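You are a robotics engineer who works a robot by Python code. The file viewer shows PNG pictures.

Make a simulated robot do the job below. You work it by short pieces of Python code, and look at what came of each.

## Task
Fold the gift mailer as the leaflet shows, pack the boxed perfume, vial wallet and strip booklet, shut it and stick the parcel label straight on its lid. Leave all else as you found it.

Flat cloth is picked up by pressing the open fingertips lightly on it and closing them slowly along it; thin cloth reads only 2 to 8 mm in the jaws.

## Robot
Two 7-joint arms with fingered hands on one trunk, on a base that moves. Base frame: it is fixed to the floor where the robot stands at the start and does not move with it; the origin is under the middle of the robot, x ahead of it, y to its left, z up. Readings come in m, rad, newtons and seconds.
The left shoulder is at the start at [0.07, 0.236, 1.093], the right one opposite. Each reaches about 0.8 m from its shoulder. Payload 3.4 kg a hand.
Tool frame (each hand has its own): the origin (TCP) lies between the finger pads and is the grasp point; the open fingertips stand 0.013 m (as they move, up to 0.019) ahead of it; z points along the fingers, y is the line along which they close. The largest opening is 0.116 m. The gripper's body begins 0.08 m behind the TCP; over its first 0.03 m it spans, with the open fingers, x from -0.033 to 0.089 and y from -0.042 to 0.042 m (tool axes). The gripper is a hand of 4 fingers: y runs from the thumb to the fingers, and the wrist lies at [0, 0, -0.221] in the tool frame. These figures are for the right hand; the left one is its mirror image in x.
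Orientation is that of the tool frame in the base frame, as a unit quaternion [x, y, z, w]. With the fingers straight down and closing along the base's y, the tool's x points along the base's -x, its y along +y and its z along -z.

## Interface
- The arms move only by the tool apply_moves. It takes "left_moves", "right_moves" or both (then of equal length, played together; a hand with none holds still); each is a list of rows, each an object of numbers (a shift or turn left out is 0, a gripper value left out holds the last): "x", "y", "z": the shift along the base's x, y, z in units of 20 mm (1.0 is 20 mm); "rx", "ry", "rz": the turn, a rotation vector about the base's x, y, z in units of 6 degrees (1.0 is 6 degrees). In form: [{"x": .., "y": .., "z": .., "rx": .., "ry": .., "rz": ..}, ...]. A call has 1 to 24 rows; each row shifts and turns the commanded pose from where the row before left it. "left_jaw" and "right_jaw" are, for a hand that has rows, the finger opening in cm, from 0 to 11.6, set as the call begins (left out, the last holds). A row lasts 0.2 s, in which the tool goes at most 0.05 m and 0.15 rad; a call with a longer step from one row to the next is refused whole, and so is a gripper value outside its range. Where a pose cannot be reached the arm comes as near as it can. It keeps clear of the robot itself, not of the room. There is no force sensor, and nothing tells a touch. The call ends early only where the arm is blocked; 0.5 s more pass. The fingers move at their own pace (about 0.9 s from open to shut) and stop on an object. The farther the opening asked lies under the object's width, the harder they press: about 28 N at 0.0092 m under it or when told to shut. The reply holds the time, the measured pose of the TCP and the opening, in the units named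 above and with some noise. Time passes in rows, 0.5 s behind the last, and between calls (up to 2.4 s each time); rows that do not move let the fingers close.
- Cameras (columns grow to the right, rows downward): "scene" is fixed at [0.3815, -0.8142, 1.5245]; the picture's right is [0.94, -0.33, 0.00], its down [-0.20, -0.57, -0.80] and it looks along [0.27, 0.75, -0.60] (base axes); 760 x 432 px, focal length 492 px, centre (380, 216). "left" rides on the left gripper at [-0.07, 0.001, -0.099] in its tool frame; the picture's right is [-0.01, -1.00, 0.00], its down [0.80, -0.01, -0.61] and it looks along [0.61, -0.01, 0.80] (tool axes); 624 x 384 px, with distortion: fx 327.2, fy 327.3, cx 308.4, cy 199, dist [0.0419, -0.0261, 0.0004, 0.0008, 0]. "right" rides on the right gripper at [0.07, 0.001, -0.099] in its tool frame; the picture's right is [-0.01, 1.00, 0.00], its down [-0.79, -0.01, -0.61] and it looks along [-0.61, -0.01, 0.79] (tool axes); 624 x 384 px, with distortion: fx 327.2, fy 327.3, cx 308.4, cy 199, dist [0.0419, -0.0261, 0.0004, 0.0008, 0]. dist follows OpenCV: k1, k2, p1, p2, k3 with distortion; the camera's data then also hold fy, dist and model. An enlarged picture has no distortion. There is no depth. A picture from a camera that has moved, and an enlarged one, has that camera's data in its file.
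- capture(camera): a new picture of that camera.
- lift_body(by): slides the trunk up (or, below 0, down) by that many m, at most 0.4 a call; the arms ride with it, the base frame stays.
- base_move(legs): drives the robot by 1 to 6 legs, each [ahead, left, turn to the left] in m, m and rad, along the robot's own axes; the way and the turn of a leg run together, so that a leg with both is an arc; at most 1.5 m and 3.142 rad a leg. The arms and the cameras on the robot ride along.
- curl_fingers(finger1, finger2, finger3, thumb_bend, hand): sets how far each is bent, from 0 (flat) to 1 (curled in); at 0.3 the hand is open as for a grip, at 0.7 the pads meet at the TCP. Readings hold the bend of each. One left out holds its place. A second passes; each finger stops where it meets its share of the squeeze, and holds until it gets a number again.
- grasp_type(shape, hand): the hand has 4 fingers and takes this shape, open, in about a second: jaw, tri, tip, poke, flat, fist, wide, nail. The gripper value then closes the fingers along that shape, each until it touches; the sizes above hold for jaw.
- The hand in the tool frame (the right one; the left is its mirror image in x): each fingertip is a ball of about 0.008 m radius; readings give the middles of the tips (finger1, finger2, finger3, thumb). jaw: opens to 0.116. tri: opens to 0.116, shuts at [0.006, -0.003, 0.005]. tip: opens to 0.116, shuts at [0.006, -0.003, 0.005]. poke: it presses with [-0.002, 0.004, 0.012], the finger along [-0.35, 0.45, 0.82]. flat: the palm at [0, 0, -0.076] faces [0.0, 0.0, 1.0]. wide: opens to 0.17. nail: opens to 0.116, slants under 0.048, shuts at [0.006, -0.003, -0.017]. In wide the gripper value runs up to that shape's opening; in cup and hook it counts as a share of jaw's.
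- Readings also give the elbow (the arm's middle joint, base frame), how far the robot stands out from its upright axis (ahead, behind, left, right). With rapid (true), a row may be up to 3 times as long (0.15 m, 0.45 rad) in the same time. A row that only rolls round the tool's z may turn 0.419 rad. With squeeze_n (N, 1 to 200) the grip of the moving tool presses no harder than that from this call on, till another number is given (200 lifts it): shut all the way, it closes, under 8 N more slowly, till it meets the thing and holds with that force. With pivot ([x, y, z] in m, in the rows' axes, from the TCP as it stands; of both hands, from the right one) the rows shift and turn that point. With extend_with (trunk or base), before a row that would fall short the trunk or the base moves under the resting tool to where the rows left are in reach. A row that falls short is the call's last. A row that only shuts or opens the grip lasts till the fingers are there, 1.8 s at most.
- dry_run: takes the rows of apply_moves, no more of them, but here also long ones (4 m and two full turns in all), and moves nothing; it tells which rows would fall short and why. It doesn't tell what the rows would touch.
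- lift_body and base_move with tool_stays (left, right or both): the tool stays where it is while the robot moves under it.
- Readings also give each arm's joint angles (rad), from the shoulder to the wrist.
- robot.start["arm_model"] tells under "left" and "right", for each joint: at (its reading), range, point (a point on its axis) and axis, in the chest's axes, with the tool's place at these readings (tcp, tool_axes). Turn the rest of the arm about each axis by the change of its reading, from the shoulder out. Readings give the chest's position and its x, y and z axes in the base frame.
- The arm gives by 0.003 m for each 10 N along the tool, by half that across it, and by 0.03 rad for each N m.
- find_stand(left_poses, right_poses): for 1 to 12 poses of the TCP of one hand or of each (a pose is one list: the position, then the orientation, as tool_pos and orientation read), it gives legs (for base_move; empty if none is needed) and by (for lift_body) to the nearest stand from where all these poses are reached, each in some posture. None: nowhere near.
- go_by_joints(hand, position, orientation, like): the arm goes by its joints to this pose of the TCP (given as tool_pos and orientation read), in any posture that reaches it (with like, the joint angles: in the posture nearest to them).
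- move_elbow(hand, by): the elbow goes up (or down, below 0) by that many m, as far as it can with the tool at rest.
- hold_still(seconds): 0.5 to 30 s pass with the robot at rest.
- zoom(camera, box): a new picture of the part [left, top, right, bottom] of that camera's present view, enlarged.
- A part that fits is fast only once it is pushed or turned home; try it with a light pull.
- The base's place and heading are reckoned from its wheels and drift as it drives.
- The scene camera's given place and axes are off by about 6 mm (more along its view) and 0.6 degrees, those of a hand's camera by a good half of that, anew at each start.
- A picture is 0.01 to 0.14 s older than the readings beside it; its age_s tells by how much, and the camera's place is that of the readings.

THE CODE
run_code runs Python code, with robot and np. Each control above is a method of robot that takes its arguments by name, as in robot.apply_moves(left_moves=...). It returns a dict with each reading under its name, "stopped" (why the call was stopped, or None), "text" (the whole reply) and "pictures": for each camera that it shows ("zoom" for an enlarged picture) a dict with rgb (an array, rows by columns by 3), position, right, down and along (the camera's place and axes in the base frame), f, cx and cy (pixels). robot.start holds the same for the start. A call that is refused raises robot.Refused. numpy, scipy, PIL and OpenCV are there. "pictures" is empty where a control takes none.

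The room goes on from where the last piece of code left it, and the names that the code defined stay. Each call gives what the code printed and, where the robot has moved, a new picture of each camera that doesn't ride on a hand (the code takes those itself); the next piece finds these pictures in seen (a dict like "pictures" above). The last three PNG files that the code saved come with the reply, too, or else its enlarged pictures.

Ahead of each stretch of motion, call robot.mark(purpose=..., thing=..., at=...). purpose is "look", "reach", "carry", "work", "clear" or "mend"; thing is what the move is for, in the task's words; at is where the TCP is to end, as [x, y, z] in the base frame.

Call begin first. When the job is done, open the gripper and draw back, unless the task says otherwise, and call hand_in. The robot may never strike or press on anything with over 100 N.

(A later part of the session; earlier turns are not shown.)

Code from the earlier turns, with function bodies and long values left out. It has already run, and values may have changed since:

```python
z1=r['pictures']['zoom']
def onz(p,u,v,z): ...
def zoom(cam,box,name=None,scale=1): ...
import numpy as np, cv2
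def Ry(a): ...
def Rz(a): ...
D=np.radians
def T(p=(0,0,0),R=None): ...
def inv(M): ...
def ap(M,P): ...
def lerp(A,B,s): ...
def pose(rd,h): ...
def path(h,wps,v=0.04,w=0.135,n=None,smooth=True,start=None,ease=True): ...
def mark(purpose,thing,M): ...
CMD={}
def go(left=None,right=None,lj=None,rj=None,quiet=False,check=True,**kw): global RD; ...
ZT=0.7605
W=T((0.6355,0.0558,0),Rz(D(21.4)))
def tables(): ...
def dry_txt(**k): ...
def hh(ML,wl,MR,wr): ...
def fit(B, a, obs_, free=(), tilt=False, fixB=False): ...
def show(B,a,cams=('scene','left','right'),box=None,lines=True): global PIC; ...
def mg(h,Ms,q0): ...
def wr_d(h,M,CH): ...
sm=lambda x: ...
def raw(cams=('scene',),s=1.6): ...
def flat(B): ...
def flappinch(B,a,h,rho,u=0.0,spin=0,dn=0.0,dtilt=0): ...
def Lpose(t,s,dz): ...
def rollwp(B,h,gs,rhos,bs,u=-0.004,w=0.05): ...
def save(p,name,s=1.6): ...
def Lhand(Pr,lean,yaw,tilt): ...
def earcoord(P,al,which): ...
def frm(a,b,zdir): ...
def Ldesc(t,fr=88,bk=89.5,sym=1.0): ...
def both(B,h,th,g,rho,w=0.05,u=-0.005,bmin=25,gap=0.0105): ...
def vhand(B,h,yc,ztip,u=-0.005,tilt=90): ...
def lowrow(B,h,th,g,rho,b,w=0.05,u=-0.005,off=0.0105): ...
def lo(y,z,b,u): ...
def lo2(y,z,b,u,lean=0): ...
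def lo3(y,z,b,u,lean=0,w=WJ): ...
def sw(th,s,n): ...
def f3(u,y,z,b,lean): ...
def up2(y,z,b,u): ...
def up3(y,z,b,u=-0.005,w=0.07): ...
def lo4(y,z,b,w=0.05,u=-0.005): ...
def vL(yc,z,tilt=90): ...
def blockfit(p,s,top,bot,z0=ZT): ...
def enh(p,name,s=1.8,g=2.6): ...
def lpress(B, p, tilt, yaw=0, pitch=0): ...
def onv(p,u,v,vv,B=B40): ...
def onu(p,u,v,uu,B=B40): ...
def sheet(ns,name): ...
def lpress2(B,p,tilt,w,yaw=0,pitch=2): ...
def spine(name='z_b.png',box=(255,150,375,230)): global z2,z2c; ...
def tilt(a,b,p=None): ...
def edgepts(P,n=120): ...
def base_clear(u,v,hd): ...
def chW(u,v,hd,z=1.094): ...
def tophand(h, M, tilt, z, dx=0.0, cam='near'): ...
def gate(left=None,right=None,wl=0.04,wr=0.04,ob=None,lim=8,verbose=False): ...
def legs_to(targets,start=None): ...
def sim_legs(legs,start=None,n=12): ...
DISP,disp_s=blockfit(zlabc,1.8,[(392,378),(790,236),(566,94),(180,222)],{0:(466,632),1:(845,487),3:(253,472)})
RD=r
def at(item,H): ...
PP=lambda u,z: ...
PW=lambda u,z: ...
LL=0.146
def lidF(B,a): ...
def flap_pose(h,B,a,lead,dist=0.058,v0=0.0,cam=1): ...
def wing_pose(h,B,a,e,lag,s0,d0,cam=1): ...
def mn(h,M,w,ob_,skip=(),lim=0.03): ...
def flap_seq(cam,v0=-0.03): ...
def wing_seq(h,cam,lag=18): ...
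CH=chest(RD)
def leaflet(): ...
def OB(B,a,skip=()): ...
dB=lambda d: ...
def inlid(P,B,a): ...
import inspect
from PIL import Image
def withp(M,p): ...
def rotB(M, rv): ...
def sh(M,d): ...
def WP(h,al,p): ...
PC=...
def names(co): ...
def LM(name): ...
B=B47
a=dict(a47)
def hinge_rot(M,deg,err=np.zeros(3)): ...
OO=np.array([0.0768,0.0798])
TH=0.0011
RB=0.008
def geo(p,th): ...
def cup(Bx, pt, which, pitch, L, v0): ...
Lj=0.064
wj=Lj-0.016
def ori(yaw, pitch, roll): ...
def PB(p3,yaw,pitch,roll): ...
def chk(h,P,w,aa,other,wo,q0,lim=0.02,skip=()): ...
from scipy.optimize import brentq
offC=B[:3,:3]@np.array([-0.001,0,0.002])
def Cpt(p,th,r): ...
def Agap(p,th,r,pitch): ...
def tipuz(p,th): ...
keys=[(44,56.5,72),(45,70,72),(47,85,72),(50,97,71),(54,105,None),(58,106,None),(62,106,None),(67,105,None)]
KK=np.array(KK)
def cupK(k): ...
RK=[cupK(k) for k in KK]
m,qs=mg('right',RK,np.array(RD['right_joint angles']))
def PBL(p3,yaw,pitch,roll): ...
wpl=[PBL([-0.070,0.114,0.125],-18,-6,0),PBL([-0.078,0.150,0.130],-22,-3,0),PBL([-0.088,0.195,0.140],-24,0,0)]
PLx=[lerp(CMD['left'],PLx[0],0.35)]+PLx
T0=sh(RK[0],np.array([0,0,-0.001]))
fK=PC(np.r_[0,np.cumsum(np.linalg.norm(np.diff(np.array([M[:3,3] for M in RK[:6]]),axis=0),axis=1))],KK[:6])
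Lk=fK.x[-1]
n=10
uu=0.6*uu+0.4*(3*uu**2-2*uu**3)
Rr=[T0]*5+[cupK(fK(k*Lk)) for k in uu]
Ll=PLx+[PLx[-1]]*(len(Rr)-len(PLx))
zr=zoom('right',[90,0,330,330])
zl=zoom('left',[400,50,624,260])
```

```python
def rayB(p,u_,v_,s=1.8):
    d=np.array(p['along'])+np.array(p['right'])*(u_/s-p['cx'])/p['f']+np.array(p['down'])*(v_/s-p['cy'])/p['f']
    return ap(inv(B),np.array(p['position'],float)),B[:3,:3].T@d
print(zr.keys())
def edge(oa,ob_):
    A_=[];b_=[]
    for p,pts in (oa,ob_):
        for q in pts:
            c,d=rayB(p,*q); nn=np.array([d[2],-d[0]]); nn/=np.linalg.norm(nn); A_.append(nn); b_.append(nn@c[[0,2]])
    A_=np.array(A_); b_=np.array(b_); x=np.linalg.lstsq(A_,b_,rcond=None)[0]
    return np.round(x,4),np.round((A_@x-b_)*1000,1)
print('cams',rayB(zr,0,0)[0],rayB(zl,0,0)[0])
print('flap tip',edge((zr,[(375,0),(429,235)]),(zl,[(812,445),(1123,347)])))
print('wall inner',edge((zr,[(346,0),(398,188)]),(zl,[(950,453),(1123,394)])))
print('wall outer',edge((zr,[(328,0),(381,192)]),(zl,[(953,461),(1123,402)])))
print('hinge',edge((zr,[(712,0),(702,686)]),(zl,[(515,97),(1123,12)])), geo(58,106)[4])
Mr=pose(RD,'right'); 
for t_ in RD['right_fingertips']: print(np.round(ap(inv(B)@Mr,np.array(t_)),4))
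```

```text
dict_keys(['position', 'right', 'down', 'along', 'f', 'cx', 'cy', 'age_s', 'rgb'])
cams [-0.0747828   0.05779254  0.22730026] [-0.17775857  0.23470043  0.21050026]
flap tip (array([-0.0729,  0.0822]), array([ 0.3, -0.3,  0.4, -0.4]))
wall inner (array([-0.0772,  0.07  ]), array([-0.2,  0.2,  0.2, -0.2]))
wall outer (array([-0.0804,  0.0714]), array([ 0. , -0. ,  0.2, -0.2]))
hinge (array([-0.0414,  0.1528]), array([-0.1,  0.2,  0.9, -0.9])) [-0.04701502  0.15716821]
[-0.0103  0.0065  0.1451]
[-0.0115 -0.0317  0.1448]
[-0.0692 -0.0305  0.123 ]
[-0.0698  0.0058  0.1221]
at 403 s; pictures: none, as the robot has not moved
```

```python
p=PIC['scene']
Bf,af=fit(B,a,[(p,1.6,'floorFR',(428,675)),(p,1.6,'floorBR',(860,503)),(p,1.6,'lidTopR',(467,213)),(p,1.6,'backTopR',(851,299))],free=('lid',))
print(np.round(inv(B)@Bf,4))
B48=Bf; B=B48; a['lid']=float(af['lid']); a['flap']=99
o_,s_,n_,v_=lidF(B,a)
vv=CMD['right'][:3,0]   # hand's own cross axis
n=6; uu=np.arange(1,n+1)/n; uu=0.5*uu+0.5*(3*uu**2-2*uu**3)
Rr=[hinge_rot(CMD['right'],11*k) for k in uu]
print(mn('right',Rr[-1],0.044,OB(B,{**a,'lid':a['lid']+11}),lim=0.015))
mark('work','tuck flap of the mailer',Rr[-1])
r=go(right=Rr,rj=0.044,squeeze_n=8)
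print(RD['right_fingertips'])
a['lid']+=11; a['flap']=102
zr=zoom('right',[90,0,330,330]); zl=zoom('left',[400,50,624,260])
enh(zr,'zr.png'); enh(zl,'zl.png')
show(B,a,cams=('scene',),box=[300,190,395,285],lines=True)
```

```text
box W [-0.0589  0.0382  0.7605] yaw -9.6 tilt [-0.  0.] {'front': 85.9, 'back': 88.5, 'lid': 58.4, 'beR': 90.0, 'inR': 180.0, 'feR': 90.0, 'feL': 90.0, 'beL': 90.0, 'outL': 90.0, 'inL': 180.0, 'outR': 90.0, 'flap': 106.0, 'wingL': 88.0, 'wingR': 88.0}
resid mm {'floorFR': 0.6, 'floorBR': 1.6, 'lidTopR': 0.0, 'backTopR': 1.4}
[[ 1.0e+00  1.5e-03  0.0e+00  8.0e-04]
 [-1.5e-03  1.0e+00  0.0e+00 -3.5e-03]
 [-0.0e+00 -0.0e+00  1.0e+00 -0.0e+00]
 [ 0.0e+00  0.0e+00  0.0e+00  1.0e+00]]
[('front', 11), ('lid', -1), ('flap', -1)]
right pos [0.5191 0.0508 0.8732] err mm [-0.6 -0.5 -1.1] deg [-0.  -0.  -0.3] w 0.0435 q [ 1.39  0.39 -1.51  1.95  0.84 -1.62  1.54]
t 405.1 stopped None chest z 1.0934
[[0.0187, 0.0281, 0.0034], [-0.019, 0.0276, 0.0034], [-0.019, -0.029, 0.0041], [0.0181, -0.0288, 0.0042]]
at 405 s; pictures: scene, zr.png, zl.png, v_scene.png
```

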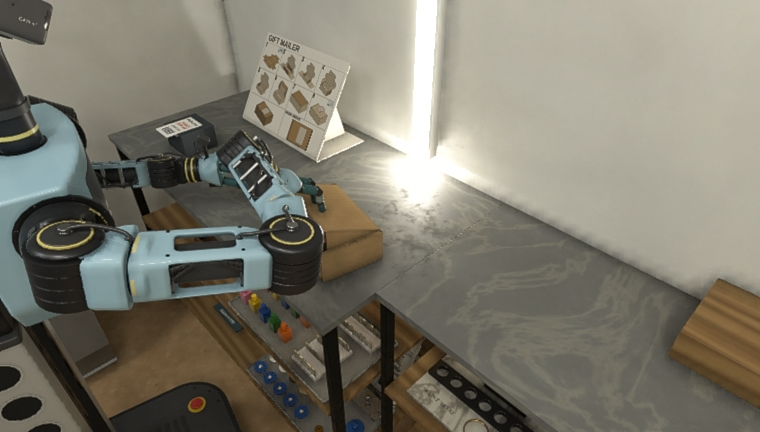

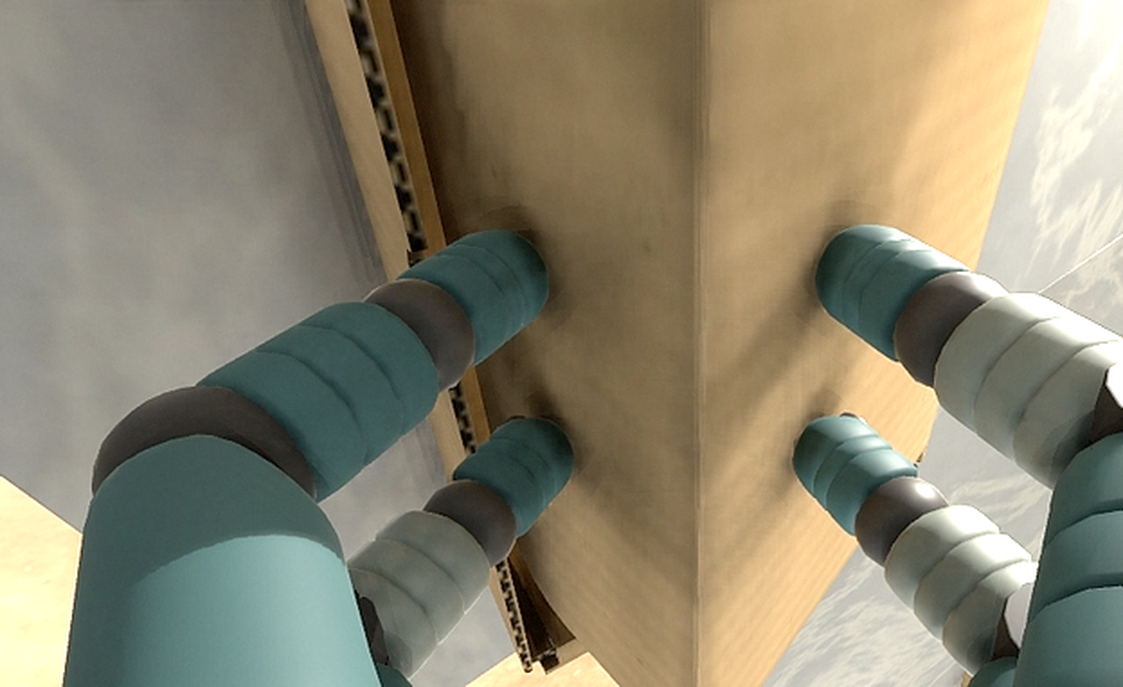

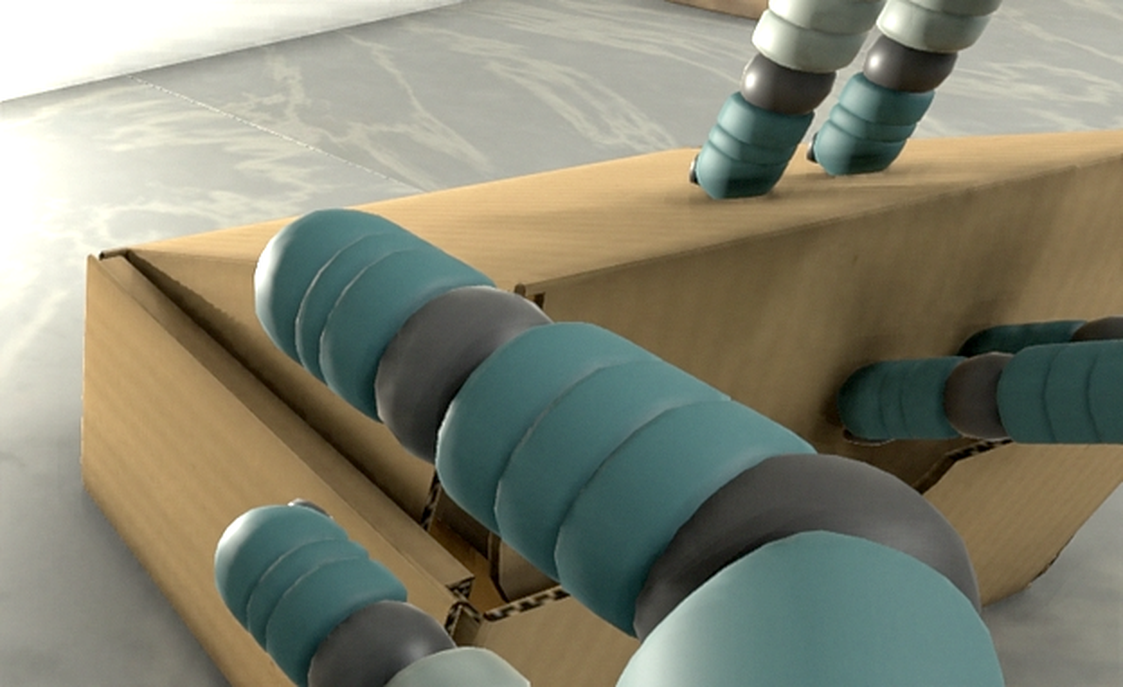

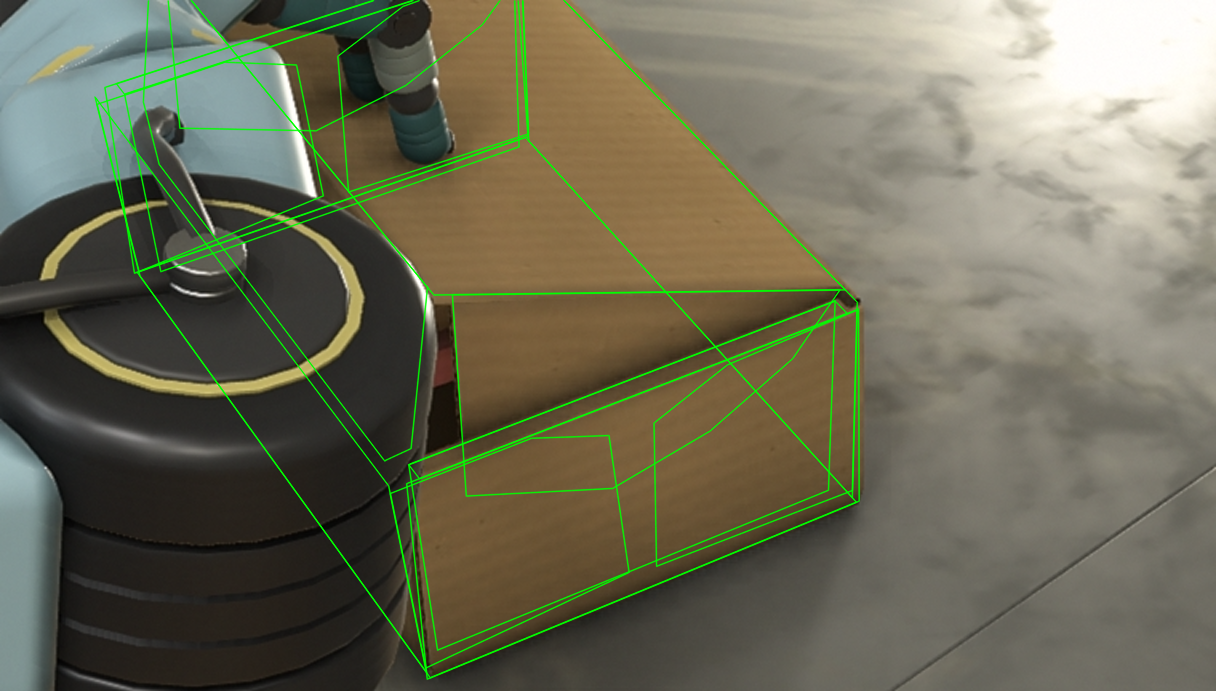

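```python
Mr=pose(RD,'right')
tp=np.array([ap(inv(B)@Mr,np.array(t_)) for t_ in RD['right_fingertips']]); print(np.round(tp,4))
pnow=a['lid']-1.5
A_=tp[:2].mean(0)[[0,2]]; s2,no2,f2,nf2,H2=geo(pnow,102)
print('p',pnow,'A: s',(A_-OO)@s2,'gap',(A_-OO)@no2-TH-RB)
Rb=(inv(B)@CMD['right'])[:3,:3]; pit0=np.degrees(np.arctan2(-Rb[2,2],Rb[0,2])); print('pitch',pit0,'err',np.round(B[:3,:3].T@(Mr[:3,3]-CMD['right'][:3,3]),4), 'v',ap(inv(B),CMD['right'][:3,3])[1])
sA0=(A_-OO)@s2-0.003; L2=0.069; v0_=ap(inv(B),CMD['right'][:3,3])[1]
def stage5(k,pend=90.8):
    p_=pnow+(pend-pnow)*(0.25*k+0.75*k**1.6); pit=pit0+(94-pit0)*(1-(1-k)**1.35)
    s,no,f_,nf,H=geo(p_,100); sA=sA0-RB*D((p_-pnow)+(pit-pit0))
    A=OO+sA*s+(TH+RB)*no
    return sh(cup(B,A,'A',pit,L2,v0_),B[:3,:3]@np.array([0.0005,0,0.001])),p_,pit,A
n=9; S5=[stage5(k) for k in np.arange(1,n+1)/n]
print(np.round(ap(inv(B),stage5(0)[0][:3,3]),4),np.round(ap(inv(B),CMD['right'][:3,3]),4))
for M,p_,pit,A in S5:
    th_=np.interp(p_,[68,75,82,90],[99,98.5,97,95])
    print(round(p_,1),round(pit,1),np.round(A,4),np.round(A-L2*np.array([np.sin(D(pit)),np.cos(D(pit))]),4),mn('right',M,0.054,OB(B,{**a,'lid':p_+1.5,'flap':th_}),lim=0.02))
print(dry_txt(right=[x[0] for x in S5]))
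```

```text
[[-0.025   0.0097  0.1251]
 [-0.0255 -0.028   0.1248]
 [-0.0727 -0.0279  0.0935]
 [-0.0724  0.0092  0.0935]]
p 67.93518364760445 A: s 0.11156901749982191 gap -0.005593827912505869
pitch 57.16949564669615 err [-0.0007 -0.0004 -0.0011] v -0.008593308844456457
[-0.0512 -0.0086  0.1148] [-0.0499 -0.0086  0.1138]
69.1 62.6 [-0.0205  0.1267] [-0.0818  0.095 ] [('front', 12), ('lid', 4), ('flap', 8)]
70.8 67.8 [-0.0209  0.1236] [-0.0848  0.0975] [('front', 15), ('lid', 4), ('flap', 11)]
72.8 72.7 [-0.0215  0.1198] [-0.0874  0.0992] [('front', 17), ('lid', 4), ('flap', 14)]
75.2 77.3 [-0.0221  0.1154] [-0.0894  0.1003] [('front', 19), ('lid', 4), ('flap', 16)]
77.8 81.7 [-0.0227  0.1106] [-0.091   0.1006] [('front', 20), ('lid', 4), ('flap', 17)]
80.7 85.6 [-0.0232  0.1054] [-0.092   0.1001] [('front', 20), ('lid', 4), ('flap', 17)]
83.9 89.2 [-0.0235  0.0998] [-0.0925  0.0988] [('front', 19), ('lid', 4), ('flap', 17)]
87.2 92.1 [-0.0236  0.0938] [-0.0926  0.0963] [('front', 17), ('lid', 4), ('flap', 19)]
90.8 94.0 [-0.0236  0.0875] [-0.0924  0.0923] [('front', 13), ('lid', 4)]
every row is in reach
at 405 s; pictures: scene
```

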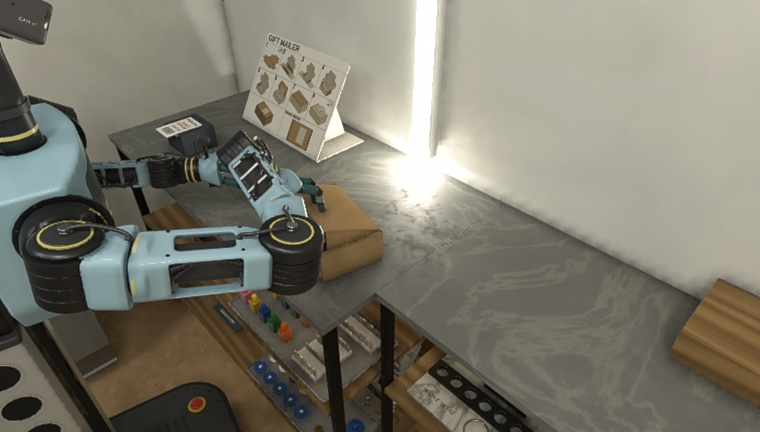

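```python
Rr=[sh(x[0],np.array([0,0,-0.003])) for x in S5]
mark('work','lid of the mailer',Rr[-1])
r=go(right=Rr,rj=0.054)
print(RD['right_fingertips'])
Mr=pose(RD,'right'); tp=np.array([ap(inv(B)@Mr,np.array(t_)) for t_ in RD['right_fingertips']]); print(np.round(tp,4))
a['lid']=91.5; a['flap']=95
zr=zoom('right',[90,0,500,384]); zl=zoom('left',[300,80,624,330])
enh(zr,'zr.png'); enh(zl,'zl.png')
show(B,a,cams=('scene',),box=[290,180,395,285],lines=False)
```

```text
right pos [0.5113 0.0493 0.8539] err mm [-1.2 -0.5  1.3] deg [-0.2 -0.4 -0.2] w 0.0523 q [ 1.34  0.24 -1.33  1.41  1.37 -1.74  1.16]
t 407.4 stopped None chest z 1.0935
[[0.0189, 0.0343, 0.0045], [-0.0199, 0.0337, 0.0034], [-0.0185, -0.0335, 0.0046], [0.0192, -0.0337, 0.0049]]
[[-0.0244  0.0099  0.0867]
 [-0.0251 -0.0289  0.088 ]
 [-0.0923 -0.0272  0.091 ]
 [-0.0923  0.0105  0.0905]]
at 407 s; pictures: scene, zr.png, zl.png, v_scene.png
```

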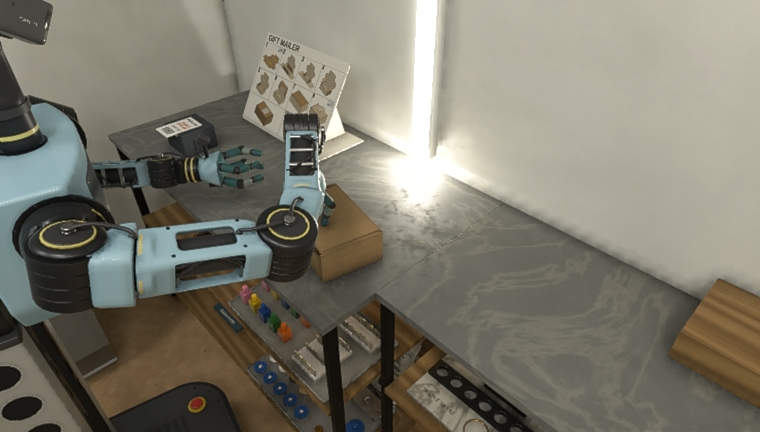

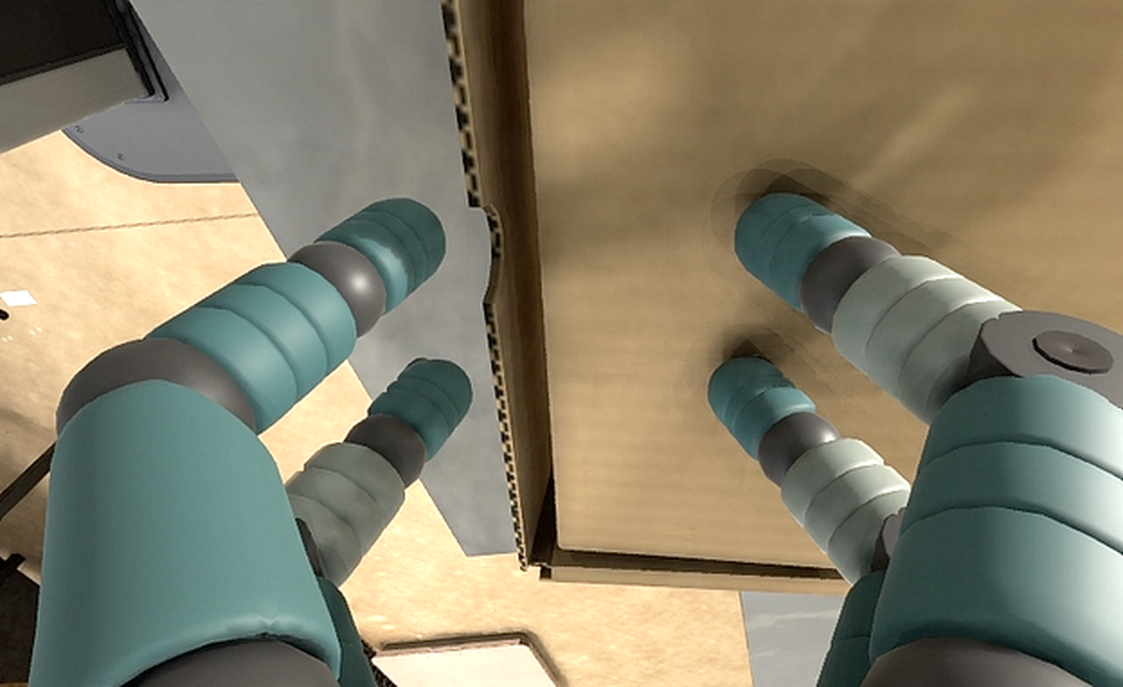

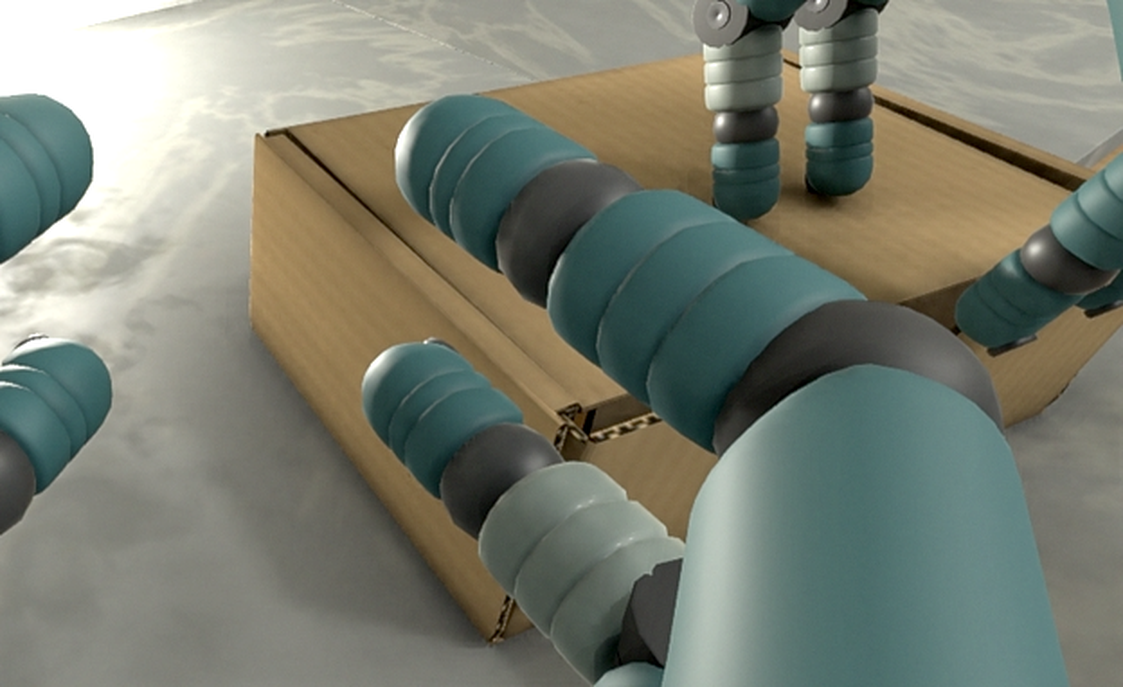

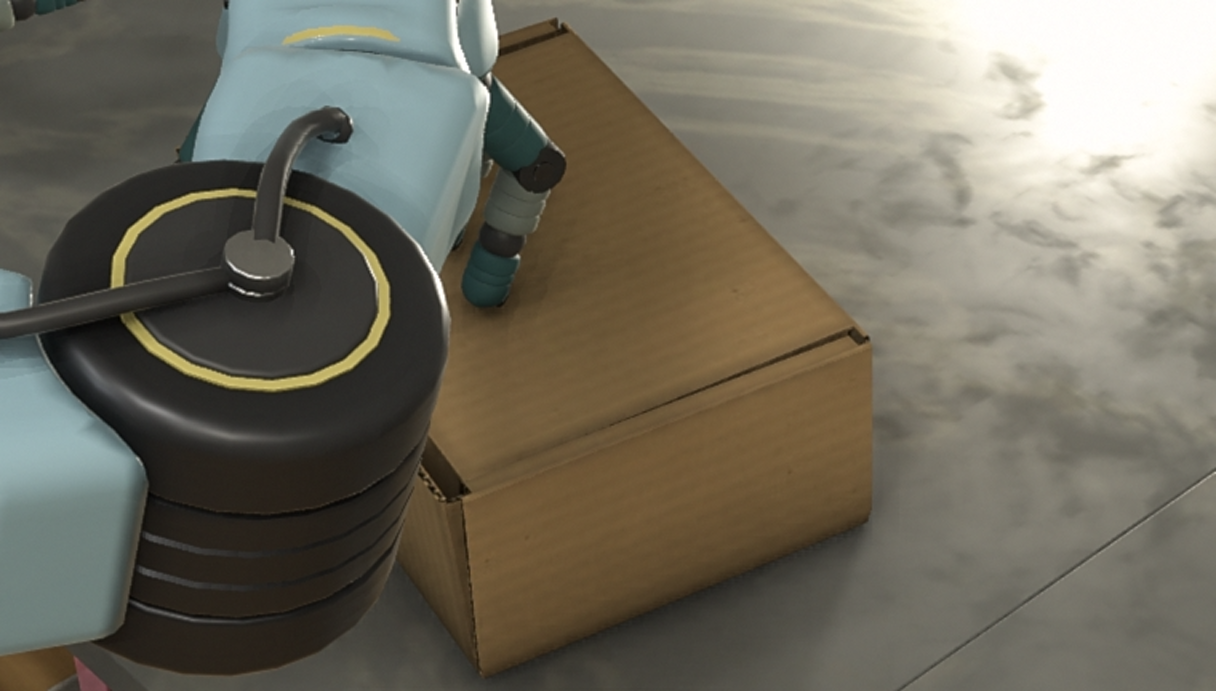

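```python
zlab=zoom('scene',[145,102,235,162]); enh(zlab,'zlab.png')
zlf=zoom('scene',[245,80,345,160]); enh(zlf,'zlf.png')
zll=zoom('left',[0,20,200,260]); enh(zll,'zll.png')
print(zlab['rgb'].shape)
```

```text
(432, 760, 3)
at 407 s; pictures: zlab.png, zlf.png, zll.png
```

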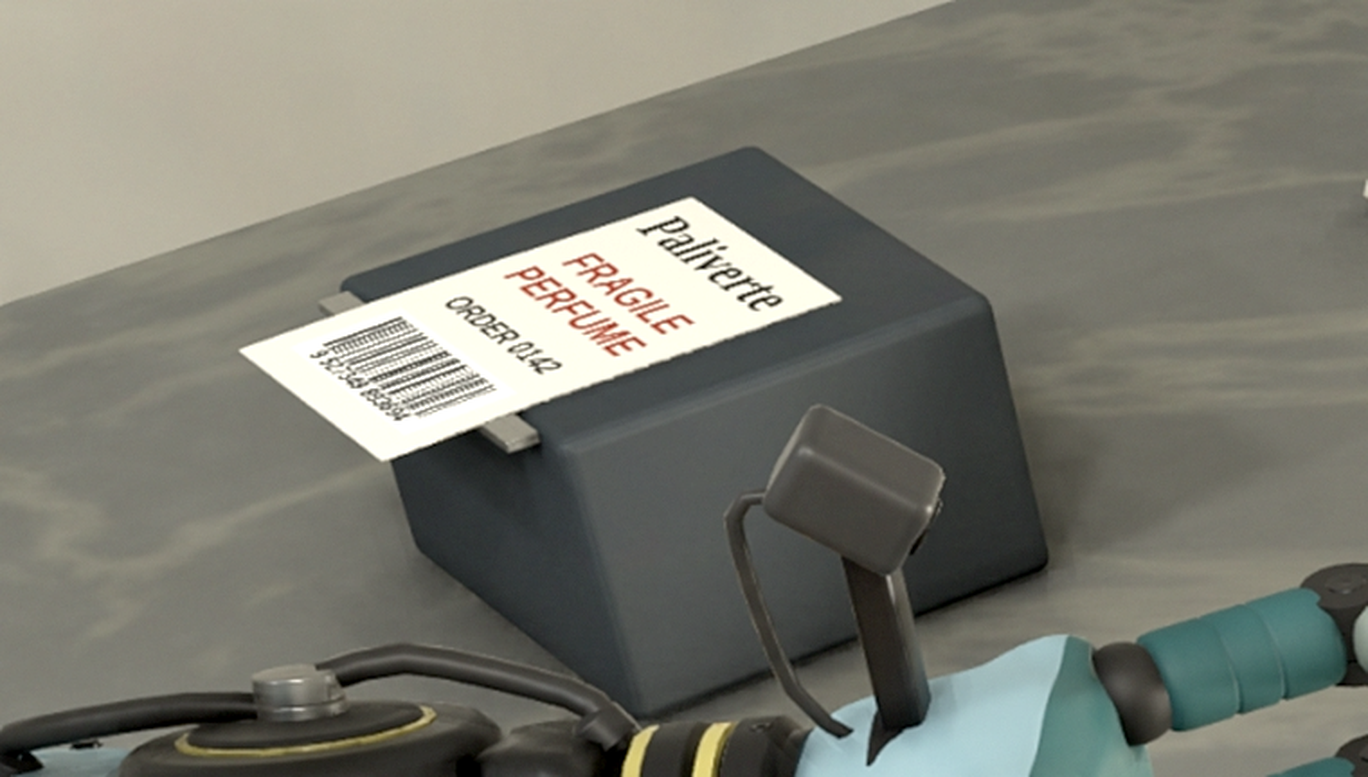

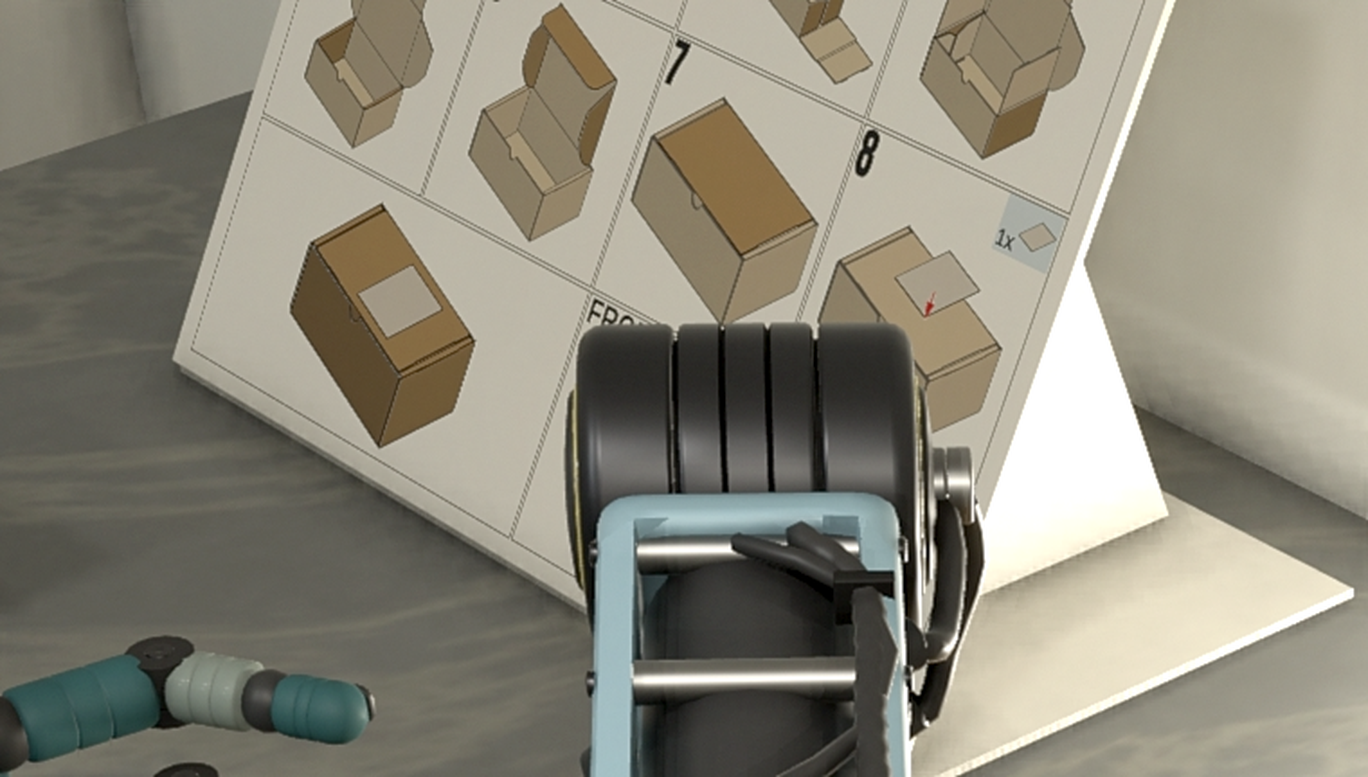

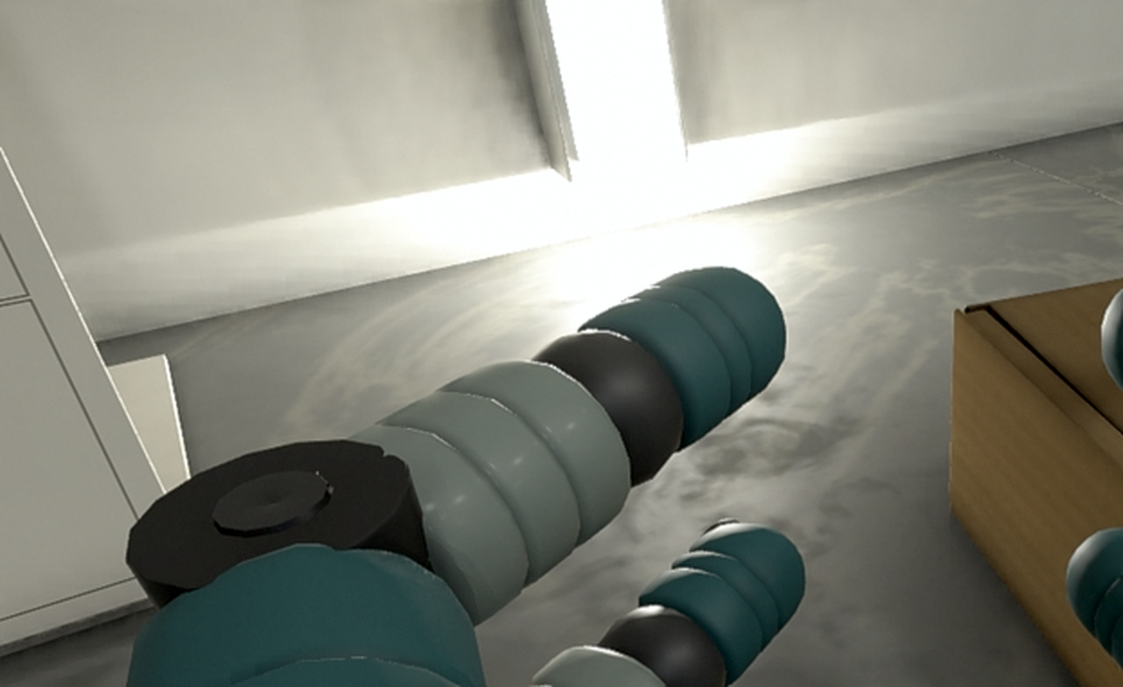

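```python
import cv2
im=Image.fromarray(z1['rgb']).crop((300,260,430,390)).resize((1040,1040),Image.BICUBIC); im.save('above.png')
for nm,q in (('NL',(238,351)),('NR',(383,462)),('FR',(842,299)),('FL',(692,196))):
    print(nm,[np.round(ap(inv(W),onz(zlab,q[0]/1.8,q[1]/1.8,zz)),4) for zz in (0.83,0.84)])
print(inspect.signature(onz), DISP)
```

```text
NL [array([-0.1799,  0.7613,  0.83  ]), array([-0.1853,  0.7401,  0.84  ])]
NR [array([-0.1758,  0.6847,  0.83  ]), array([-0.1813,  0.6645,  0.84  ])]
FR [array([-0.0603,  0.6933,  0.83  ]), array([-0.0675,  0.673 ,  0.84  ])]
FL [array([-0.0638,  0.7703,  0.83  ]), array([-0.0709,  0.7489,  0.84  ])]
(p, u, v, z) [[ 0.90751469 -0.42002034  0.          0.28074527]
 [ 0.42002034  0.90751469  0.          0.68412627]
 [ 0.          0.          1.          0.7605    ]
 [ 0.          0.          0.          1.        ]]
at 407 s; pictures: above.png
```

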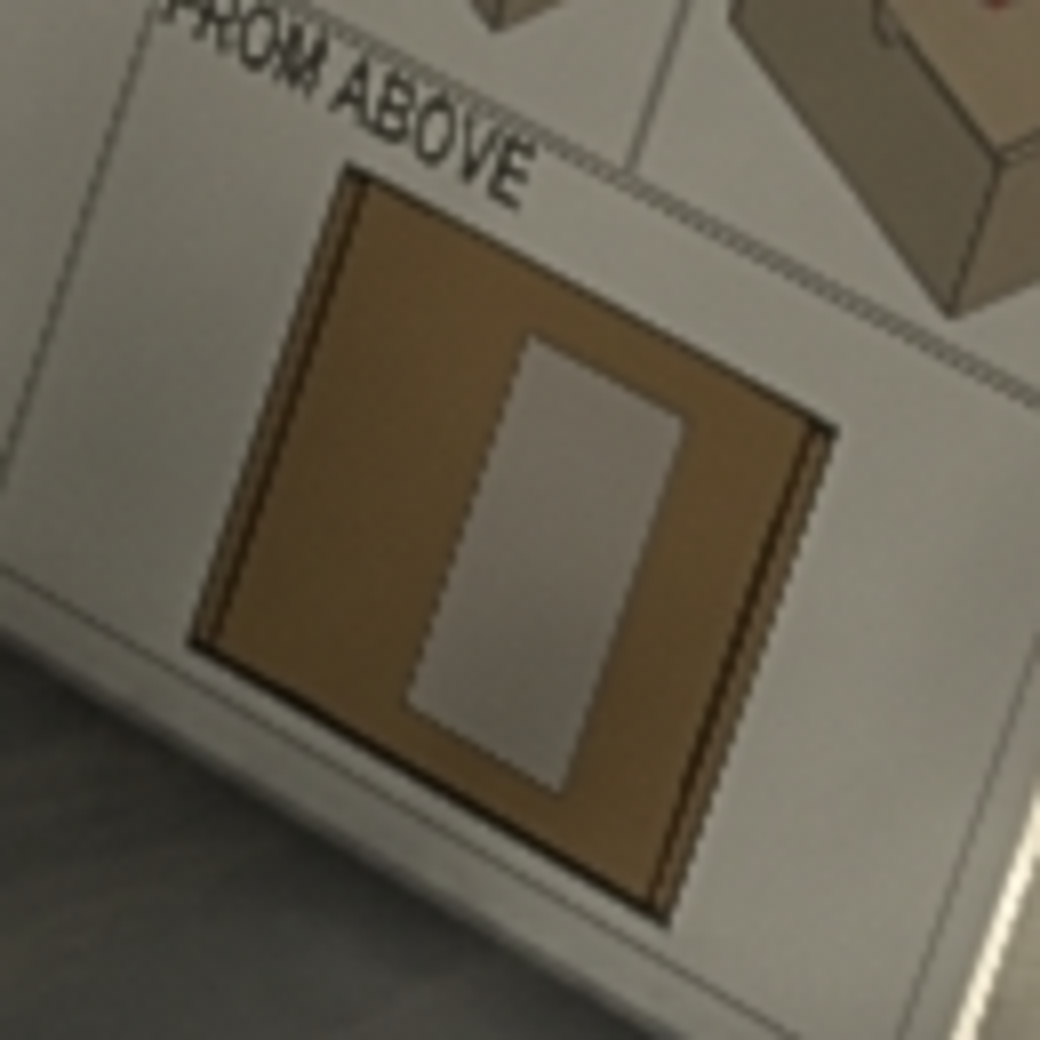

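```python
src=np.float32([(345,165),(838,430),(666,926),(188,642)]); dst=np.float32([(0.0775,0.1155),(0.0775,-0.1155),(-0.076,-0.1155),(-0.076,0.1155)])
Hh=cv2.getPerspectiveTransform(src,dst)
lab=cv2.perspectiveTransform(np.float32([[(530,334),(688,418),(558,796),(405,700)]]),Hh)[0]; print(np.round(lab,4),lab.mean(0))
# dispenser: vertical edges (bottom on the table, top above it)
for nm,bot,top in (('far right',(1047,565),(992,300)),('near right',(643,718),(565,445)),('near left',(415,545),(340,285))):
    pb=onz(zlab,bot[0]/1.8,bot[1]/1.8,ZT)
    best=min(np.arange(0.80,0.87,0.0005),key=lambda zz:np.linalg.norm(onz(zlab,top[0]/1.8,top[1]/1.8,zz)[:2]-pb[:2]))
    print(nm,np.round(ap(inv(W),pb),4),round(best,4),np.round(ap(inv(W),onz(zlab,top[0]/1.8,top[1]/1.8,best)),4))
for q in ((507,453),(539,438),(318,302),(348,291)): print(np.round(ap(inv(W),onz(zlab,q[0]/1.8,q[1]/1.8,0.838)),4))
```

```text
[[ 0.0591  0.0168]
 [ 0.0596 -0.0566]
 [-0.0587 -0.0564]
 [-0.057   0.0176]] [ 0.00075101 -0.0196379 ]
far right [-0.0358  0.6658  0.7605] 0.832 [-0.0349  0.6652  0.832 ]
near right [-0.1418  0.6597  0.7605] 0.8325 [-0.1424  0.6603  0.8325]
near left [-0.149   0.7775  0.7605] 0.831 [-0.1489  0.7773  0.831 ]
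[-0.1572  0.6543  0.838 ]
[-0.1487  0.6565  0.838 ]
[-0.1604  0.7569  0.838 ]
[-0.1528  0.7579  0.838 ]
at 407 s; pictures: none, as the robot has not moved
```

```python
ZL=0.8335
LC=np.array([onz(zlab,q[0]/1.8,q[1]/1.8,ZL) for q in ((238,351),(383,462),(842,299),(692,196))])
dl=(LC[2]+LC[3]-LC[0]-LC[1]); dl/=np.linalg.norm(dl); yawL=np.arctan2(dl[1],dl[0])
NE=(LC[0]+LC[1])/2; print('near edge',np.round(ap(inv(W),NE),4),'yaw W',np.degrees(yawL)-21.4,'len',np.linalg.norm((LC[2]+LC[3])/2-NE),'wid',np.linalg.norm(LC[0]-LC[1]))
LABF=T(NE,Rz(yawL)) if np.allclose(Rz(np.pi/2)[1,0],1) else T(NE,Rz(np.degrees(yawL)))
print(np.round(LABF,3))
def lgrip(F,d,pitch,dz=0.0):
    ph=D(pitch); z=np.array([np.cos(ph),0,-np.sin(ph)]); x=np.array([0,1.,0])
    return F@T(np.array([d,0,dz])-0.004*z,np.stack([x,np.cross(z,x),z],1))
print(list(leaflet().keys()), list(tables().keys()), [np.round(ap(inv(W)@v[0],np.c_[v[1],np.zeros(len(v[1]))]),3).tolist() for v in tables().values()])
def labob(F):
    return {'label':(F,np.array([(0,-0.038),(0.115,-0.038),(0.115,0.038),(0,0.038)])),
            'dispT':(F@T((0,0,-0.002)),np.array([(0.024,-0.062),(0.145,-0.062),(0.145,0.062),(0.024,0.062)])),
            'dispF':(F@T((0.033,0,0),Ry(np.pi/2) if np.allclose(Rz(np.pi/2)[1,0],1) else Ry(90)),np.array([(0,-0.062),(0.073,-0.062),(0.073,0.062),(0,0.062)]))}
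LPRE=lgrip(LABF,-0.040,4,0.014)
print(np.round(inv(B)@LPRE,3))
L0=CMD['left'].copy()
mid1=lerp(L0,LPRE,0.3); mid1[:3,3]=ap(B,[-0.125,0.33,0.135]); mid2=lerp(L0,LPRE,0.75); mid2[:3,3]=ap(B,[-0.235,0.52,0.11])
PL=path('left',[mid1,mid2,LPRE],v=0.042,w=0.135)
m,qs=mg('left',PL,np.array(RD['left_joint angles']))
for i,M in enumerate(PL): print(i,np.round(ap(inv(W),M[:3,3]),3),m[i],np.round(qs[i],2),round(float(wr_d('left',M,CH)),3),mn('left',M,0.03,{**OB(B,a),**labob(LABF)},lim=0.04))
print(len(PL),dry_txt(left=PL))
```

```text
near edge [-0.1798  0.7158  0.8335] yaw W 4.33209854260873 len 0.11552161160267106 wid 0.07637529602531337
[[ 0.901 -0.434  0.     0.207]
 [ 0.434  0.901  0.     0.657]
 [ 0.     0.     1.     0.834]
 [ 0.     0.     0.     1.   ]]
['leaflet'] ['table', 'table2'] [[[-0.229, -0.165, 0.75], [0.382, -0.138, 0.75], [0.334, 0.984, 0.75], [-0.278, 0.957, 0.75]], [[-0.082, -0.158, 0.75], [-0.04, -1.2, 0.75], [0.429, -1.2, 0.75], [0.382, -0.138, 0.75]]]
[[-0.241  0.068  0.968 -0.275]
 [ 0.97   0.017  0.241  0.637]
 [ 0.     0.998 -0.07   0.087]
 [ 0.     0.     0.     1.   ]]
0 [-0.114  0.269  0.9  ] j4:0.14 [-0.67  0.72  0.1   2.37  0.37 -0.06  1.75] 0.272 []
1 [-0.115  0.303  0.899] j4:0.13 [-0.78  0.75  0.24  2.39  0.61 -0.05  1.47] 0.268 []
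2 [-0.119  0.337  0.898] j4:0.12 [-0.92  0.77  0.38  2.39  0.74 -0.02  1.3 ] 0.266 []
3 [-0.124  0.372  0.896] j1:0.09 [-1.06  0.79  0.52  2.39  0.69  0.02  1.3 ] 0.267 []
4 [-0.132  0.407  0.894] j1:0.00! [-1.15  0.76  0.64  2.37  0.36  0.07  1.56] 0.271 []
5 [-0.144  0.441  0.891] j1:0.00! [-1.15  0.67  0.71  2.36 -0.16  0.12  1.97] 0.276 []
6 [-0.159  0.475  0.887] j1:0.00! [-1.15  0.53  0.76  2.32 -0.64  0.22  2.3 ] 0.283 []
7 [-0.174  0.509  0.882] j1:0.13 [-1.03  0.3   0.82  2.28 -1.08  0.44  2.53] 0.294 []
8 [-0.188  0.544  0.877] j4:0.29 [-0.74  0.04  0.98  2.22 -1.37  0.79  2.54] 0.309 []
9 [-0.201  0.579  0.872] j4:0.37 [-0.65  0.    1.08  2.14 -1.37  0.89  2.39] 0.328 []
10 [-0.209  0.616  0.866] j2:0.42 [-0.59  0.01  1.15  2.04 -1.36  0.93  2.23] 0.351 []
11 [-0.216  0.653  0.86 ] j2:0.45 [-0.53  0.05  1.21  1.92 -1.33  0.96  2.06] 0.378 [('label', 34)]
12 [-0.221  0.69   0.852] j2:0.50 [-0.47  0.1   1.26  1.79 -1.29  0.98  1.87] 0.407 [('table', 35), ('label', 35)]
13 [-0.224  0.712  0.848] j2:0.54 [-0.44  0.14  1.29  1.7  -1.27  1.    1.75] 0.425 [('table', 30), ('label', 36)]
14 every row is in reach
at 407 s; pictures: scene
```

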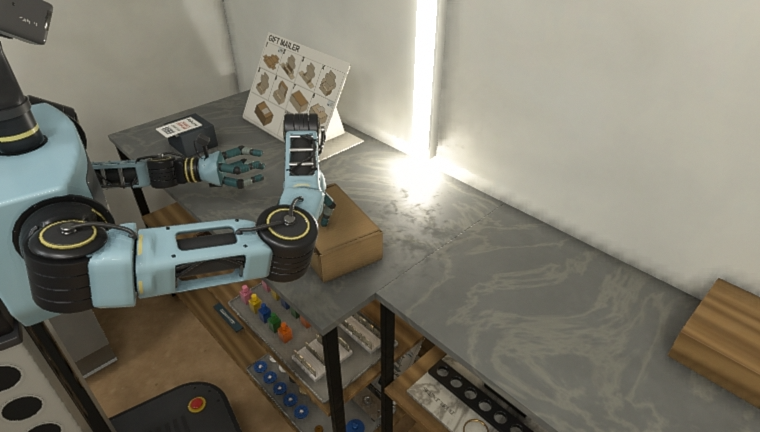

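```python
print(np.round(ap(inv(W)@leaflet()['leaflet'][0],np.c_[leaflet()['leaflet'][1],np.zeros(4)]),3))
mid1=lerp(L0,LPRE,0.3); mid1[:3,3]=ap(B,[-0.085,0.33,0.13]); mid2=lerp(L0,LPRE,0.72); mid2[:3,3]=ap(B,[-0.215,0.51,0.108])
PL=path('left',[mid1,mid2,LPRE],v=0.04,w=0.135)
m,qs=mg('left',PL,np.array(RD['left_joint angles']))
for i,M in enumerate(PL): print(i,np.round(ap(inv(W),M[:3,3]),3),m[i],np.round(qs[i],2),round(float(wr_d('left',M,CH)),3),mn('left',M,0.03,{**OB(B,a),**labob(LABF)},lim=0.04))
print(len(PL),dry_txt(left=PL))
# placing poses
ZLID=0.0800
def place_pose(Bx,tilt,pitch,dz=0.0,d=0.011,ufar=0.0585,v0=-0.020,Ln=0.115):
    t_=D(tilt); ball=np.array([ufar-(Ln-d)*np.cos(t_),v0,ZLID+dz+(Ln-d)*np.sin(t_)])
    return lgrip(Bx@T(ball),0,pitch)
for tl,pt in ((16,16),(17,17),(18,18),(14,25),(12,32),(11,35),(12,35)):
    M=place_pose(B,tl,pt); print(tl,pt,[mn('left',M,w,OB(B,a),lim=0.02) for w in (0.0,0.012)])
RW=cup(B,[0.040,0.160],'C',70,0.016,-0.020)
print(hh(place_pose(B,17,17,0.015),0,RW,0.054),hh(place_pose(B,12,33),0.012,cup(B,[0.040,0.09],'C',70,0.016,-0.020),0))
seqL=PL[1::2]+[LPRE,lgrip(LABF,0.011,2),lgrip(LABF,0.0,2,0.04),lerp(lgrip(LABF,0.0,2,0.06),place_pose(B,17,17,0.04),0.5),place_pose(B,17,17,0.02),place_pose(B,12,33)]
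print(dry_txt(left=seqL))
print(dry_txt(right=[sh(CMD['right'],np.array([0,0,0.02])),RW,cup(B,[0.040,0.09],'C',70,0.016,-0.020)]))
```

```text
[[0.137 0.37  0.76 ]
 [0.111 0.781 0.76 ]
 [0.223 0.788 1.071]
 [0.249 0.377 1.071]]
0 [-0.106  0.269  0.899] j4:0.16 [-0.63  0.72  0.08  2.35  0.37 -0.06  1.75] 0.277 []
1 [-0.097  0.304  0.897] j4:0.18 [-0.69  0.76  0.2   2.33  0.61 -0.07  1.47] 0.281 []
2 [-0.091  0.338  0.894] j4:0.20 [-0.76  0.79  0.31  2.31  0.77 -0.07  1.27] 0.286 []
3 [-0.088  0.373  0.891] j4:0.23 [-0.84  0.81  0.41  2.29  0.9  -0.07  1.06] 0.293 []
4 [-0.092  0.408  0.888] j1:0.20 [-0.95  0.83  0.52  2.27  0.97 -0.02  0.93] 0.297 []
5 [-0.107  0.443  0.884] j1:0.05 [-1.1   0.81  0.64  2.26  0.63  0.05  1.19] 0.299 []
6 [-0.127  0.477  0.88 ] j1:0.00! [-1.15  0.71  0.71  2.25  0.01  0.11  1.69] 0.301 []
7 [-0.149  0.509  0.877] j1:0.00 [-1.15  0.55  0.76  2.23 -0.57  0.21  2.11] 0.307 []
8 [-0.169  0.543  0.873] j1:0.22 [-0.93  0.27  0.85  2.19 -1.15  0.5   2.44] 0.317 []
9 [-0.186  0.578  0.868] j4:0.39 [-0.67  0.06  1.02  2.12 -1.37  0.81  2.4 ] 0.333 []
10 [-0.198  0.615  0.863] j2:0.44 [-0.58  0.04  1.12  2.03 -1.37  0.9   2.24] 0.355 []
11 [-0.209  0.652  0.858] j2:0.46 [-0.52  0.06  1.19  1.92 -1.33  0.94  2.07] 0.38 [('table', 40), ('label', 28)]
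12 [-0.219  0.69   0.852] j2:0.51 [-0.47  0.11  1.25  1.78 -1.29  0.98  1.88] 0.407 [('table', 34), ('label', 33)]
13 [-0.224  0.712  0.848] j2:0.54 [-0.44  0.14  1.29  1.7  -1.27  1.    1.75] 0.425 [('table', 30), ('label', 36)]
14 every row is in reach
16 16 [[('front', -1), ('lid', 2), ('flap', 3)], [('front', -4), ('lid', -1), ('flap', -1)]]
17 17 [[('front', 1), ('lid', 4), ('flap', 5)], [('front', -1), ('lid', 1), ('flap', 1)]]
18 18 [[('front', 3), ('lid', 6), ('flap', 7)], [('front', 1), ('lid', 3), ('flap', 3)]]
14 25 [[('front', 3), ('lid', 5), ('flap', 5)], [('front', 0), ('lid', 1), ('flap', 1)]]
12 32 [[('front', 5), ('lid', 5), ('flap', 5)], [('front', 2), ('lid', 1), ('flap', 2)]]
11 35 [[('front', 5), ('lid', 4), ('flap', 5)], [('front', 2), ('lid', 1), ('flap', 2)]]
12 35 [[('front', 7), ('lid', 6), ('flap', 7)], [('front', 4), ('lid', 3), ('flap', 3)]]
(32, 'f+1+1_1', 'f+1-1_0') (15, 'f+1+1_2', 'f+1-1_0')
left hand would fall short: row 11, 12, 13 (row 11: joint 1, 4 at its end (1 is at the shoulder); short by 0.097 m and 0.035 rad; another posture of the arm reaches the last pose; with extend_with the robot looks for a place from 
every row is in reach
at 407 s; pictures: scene
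```

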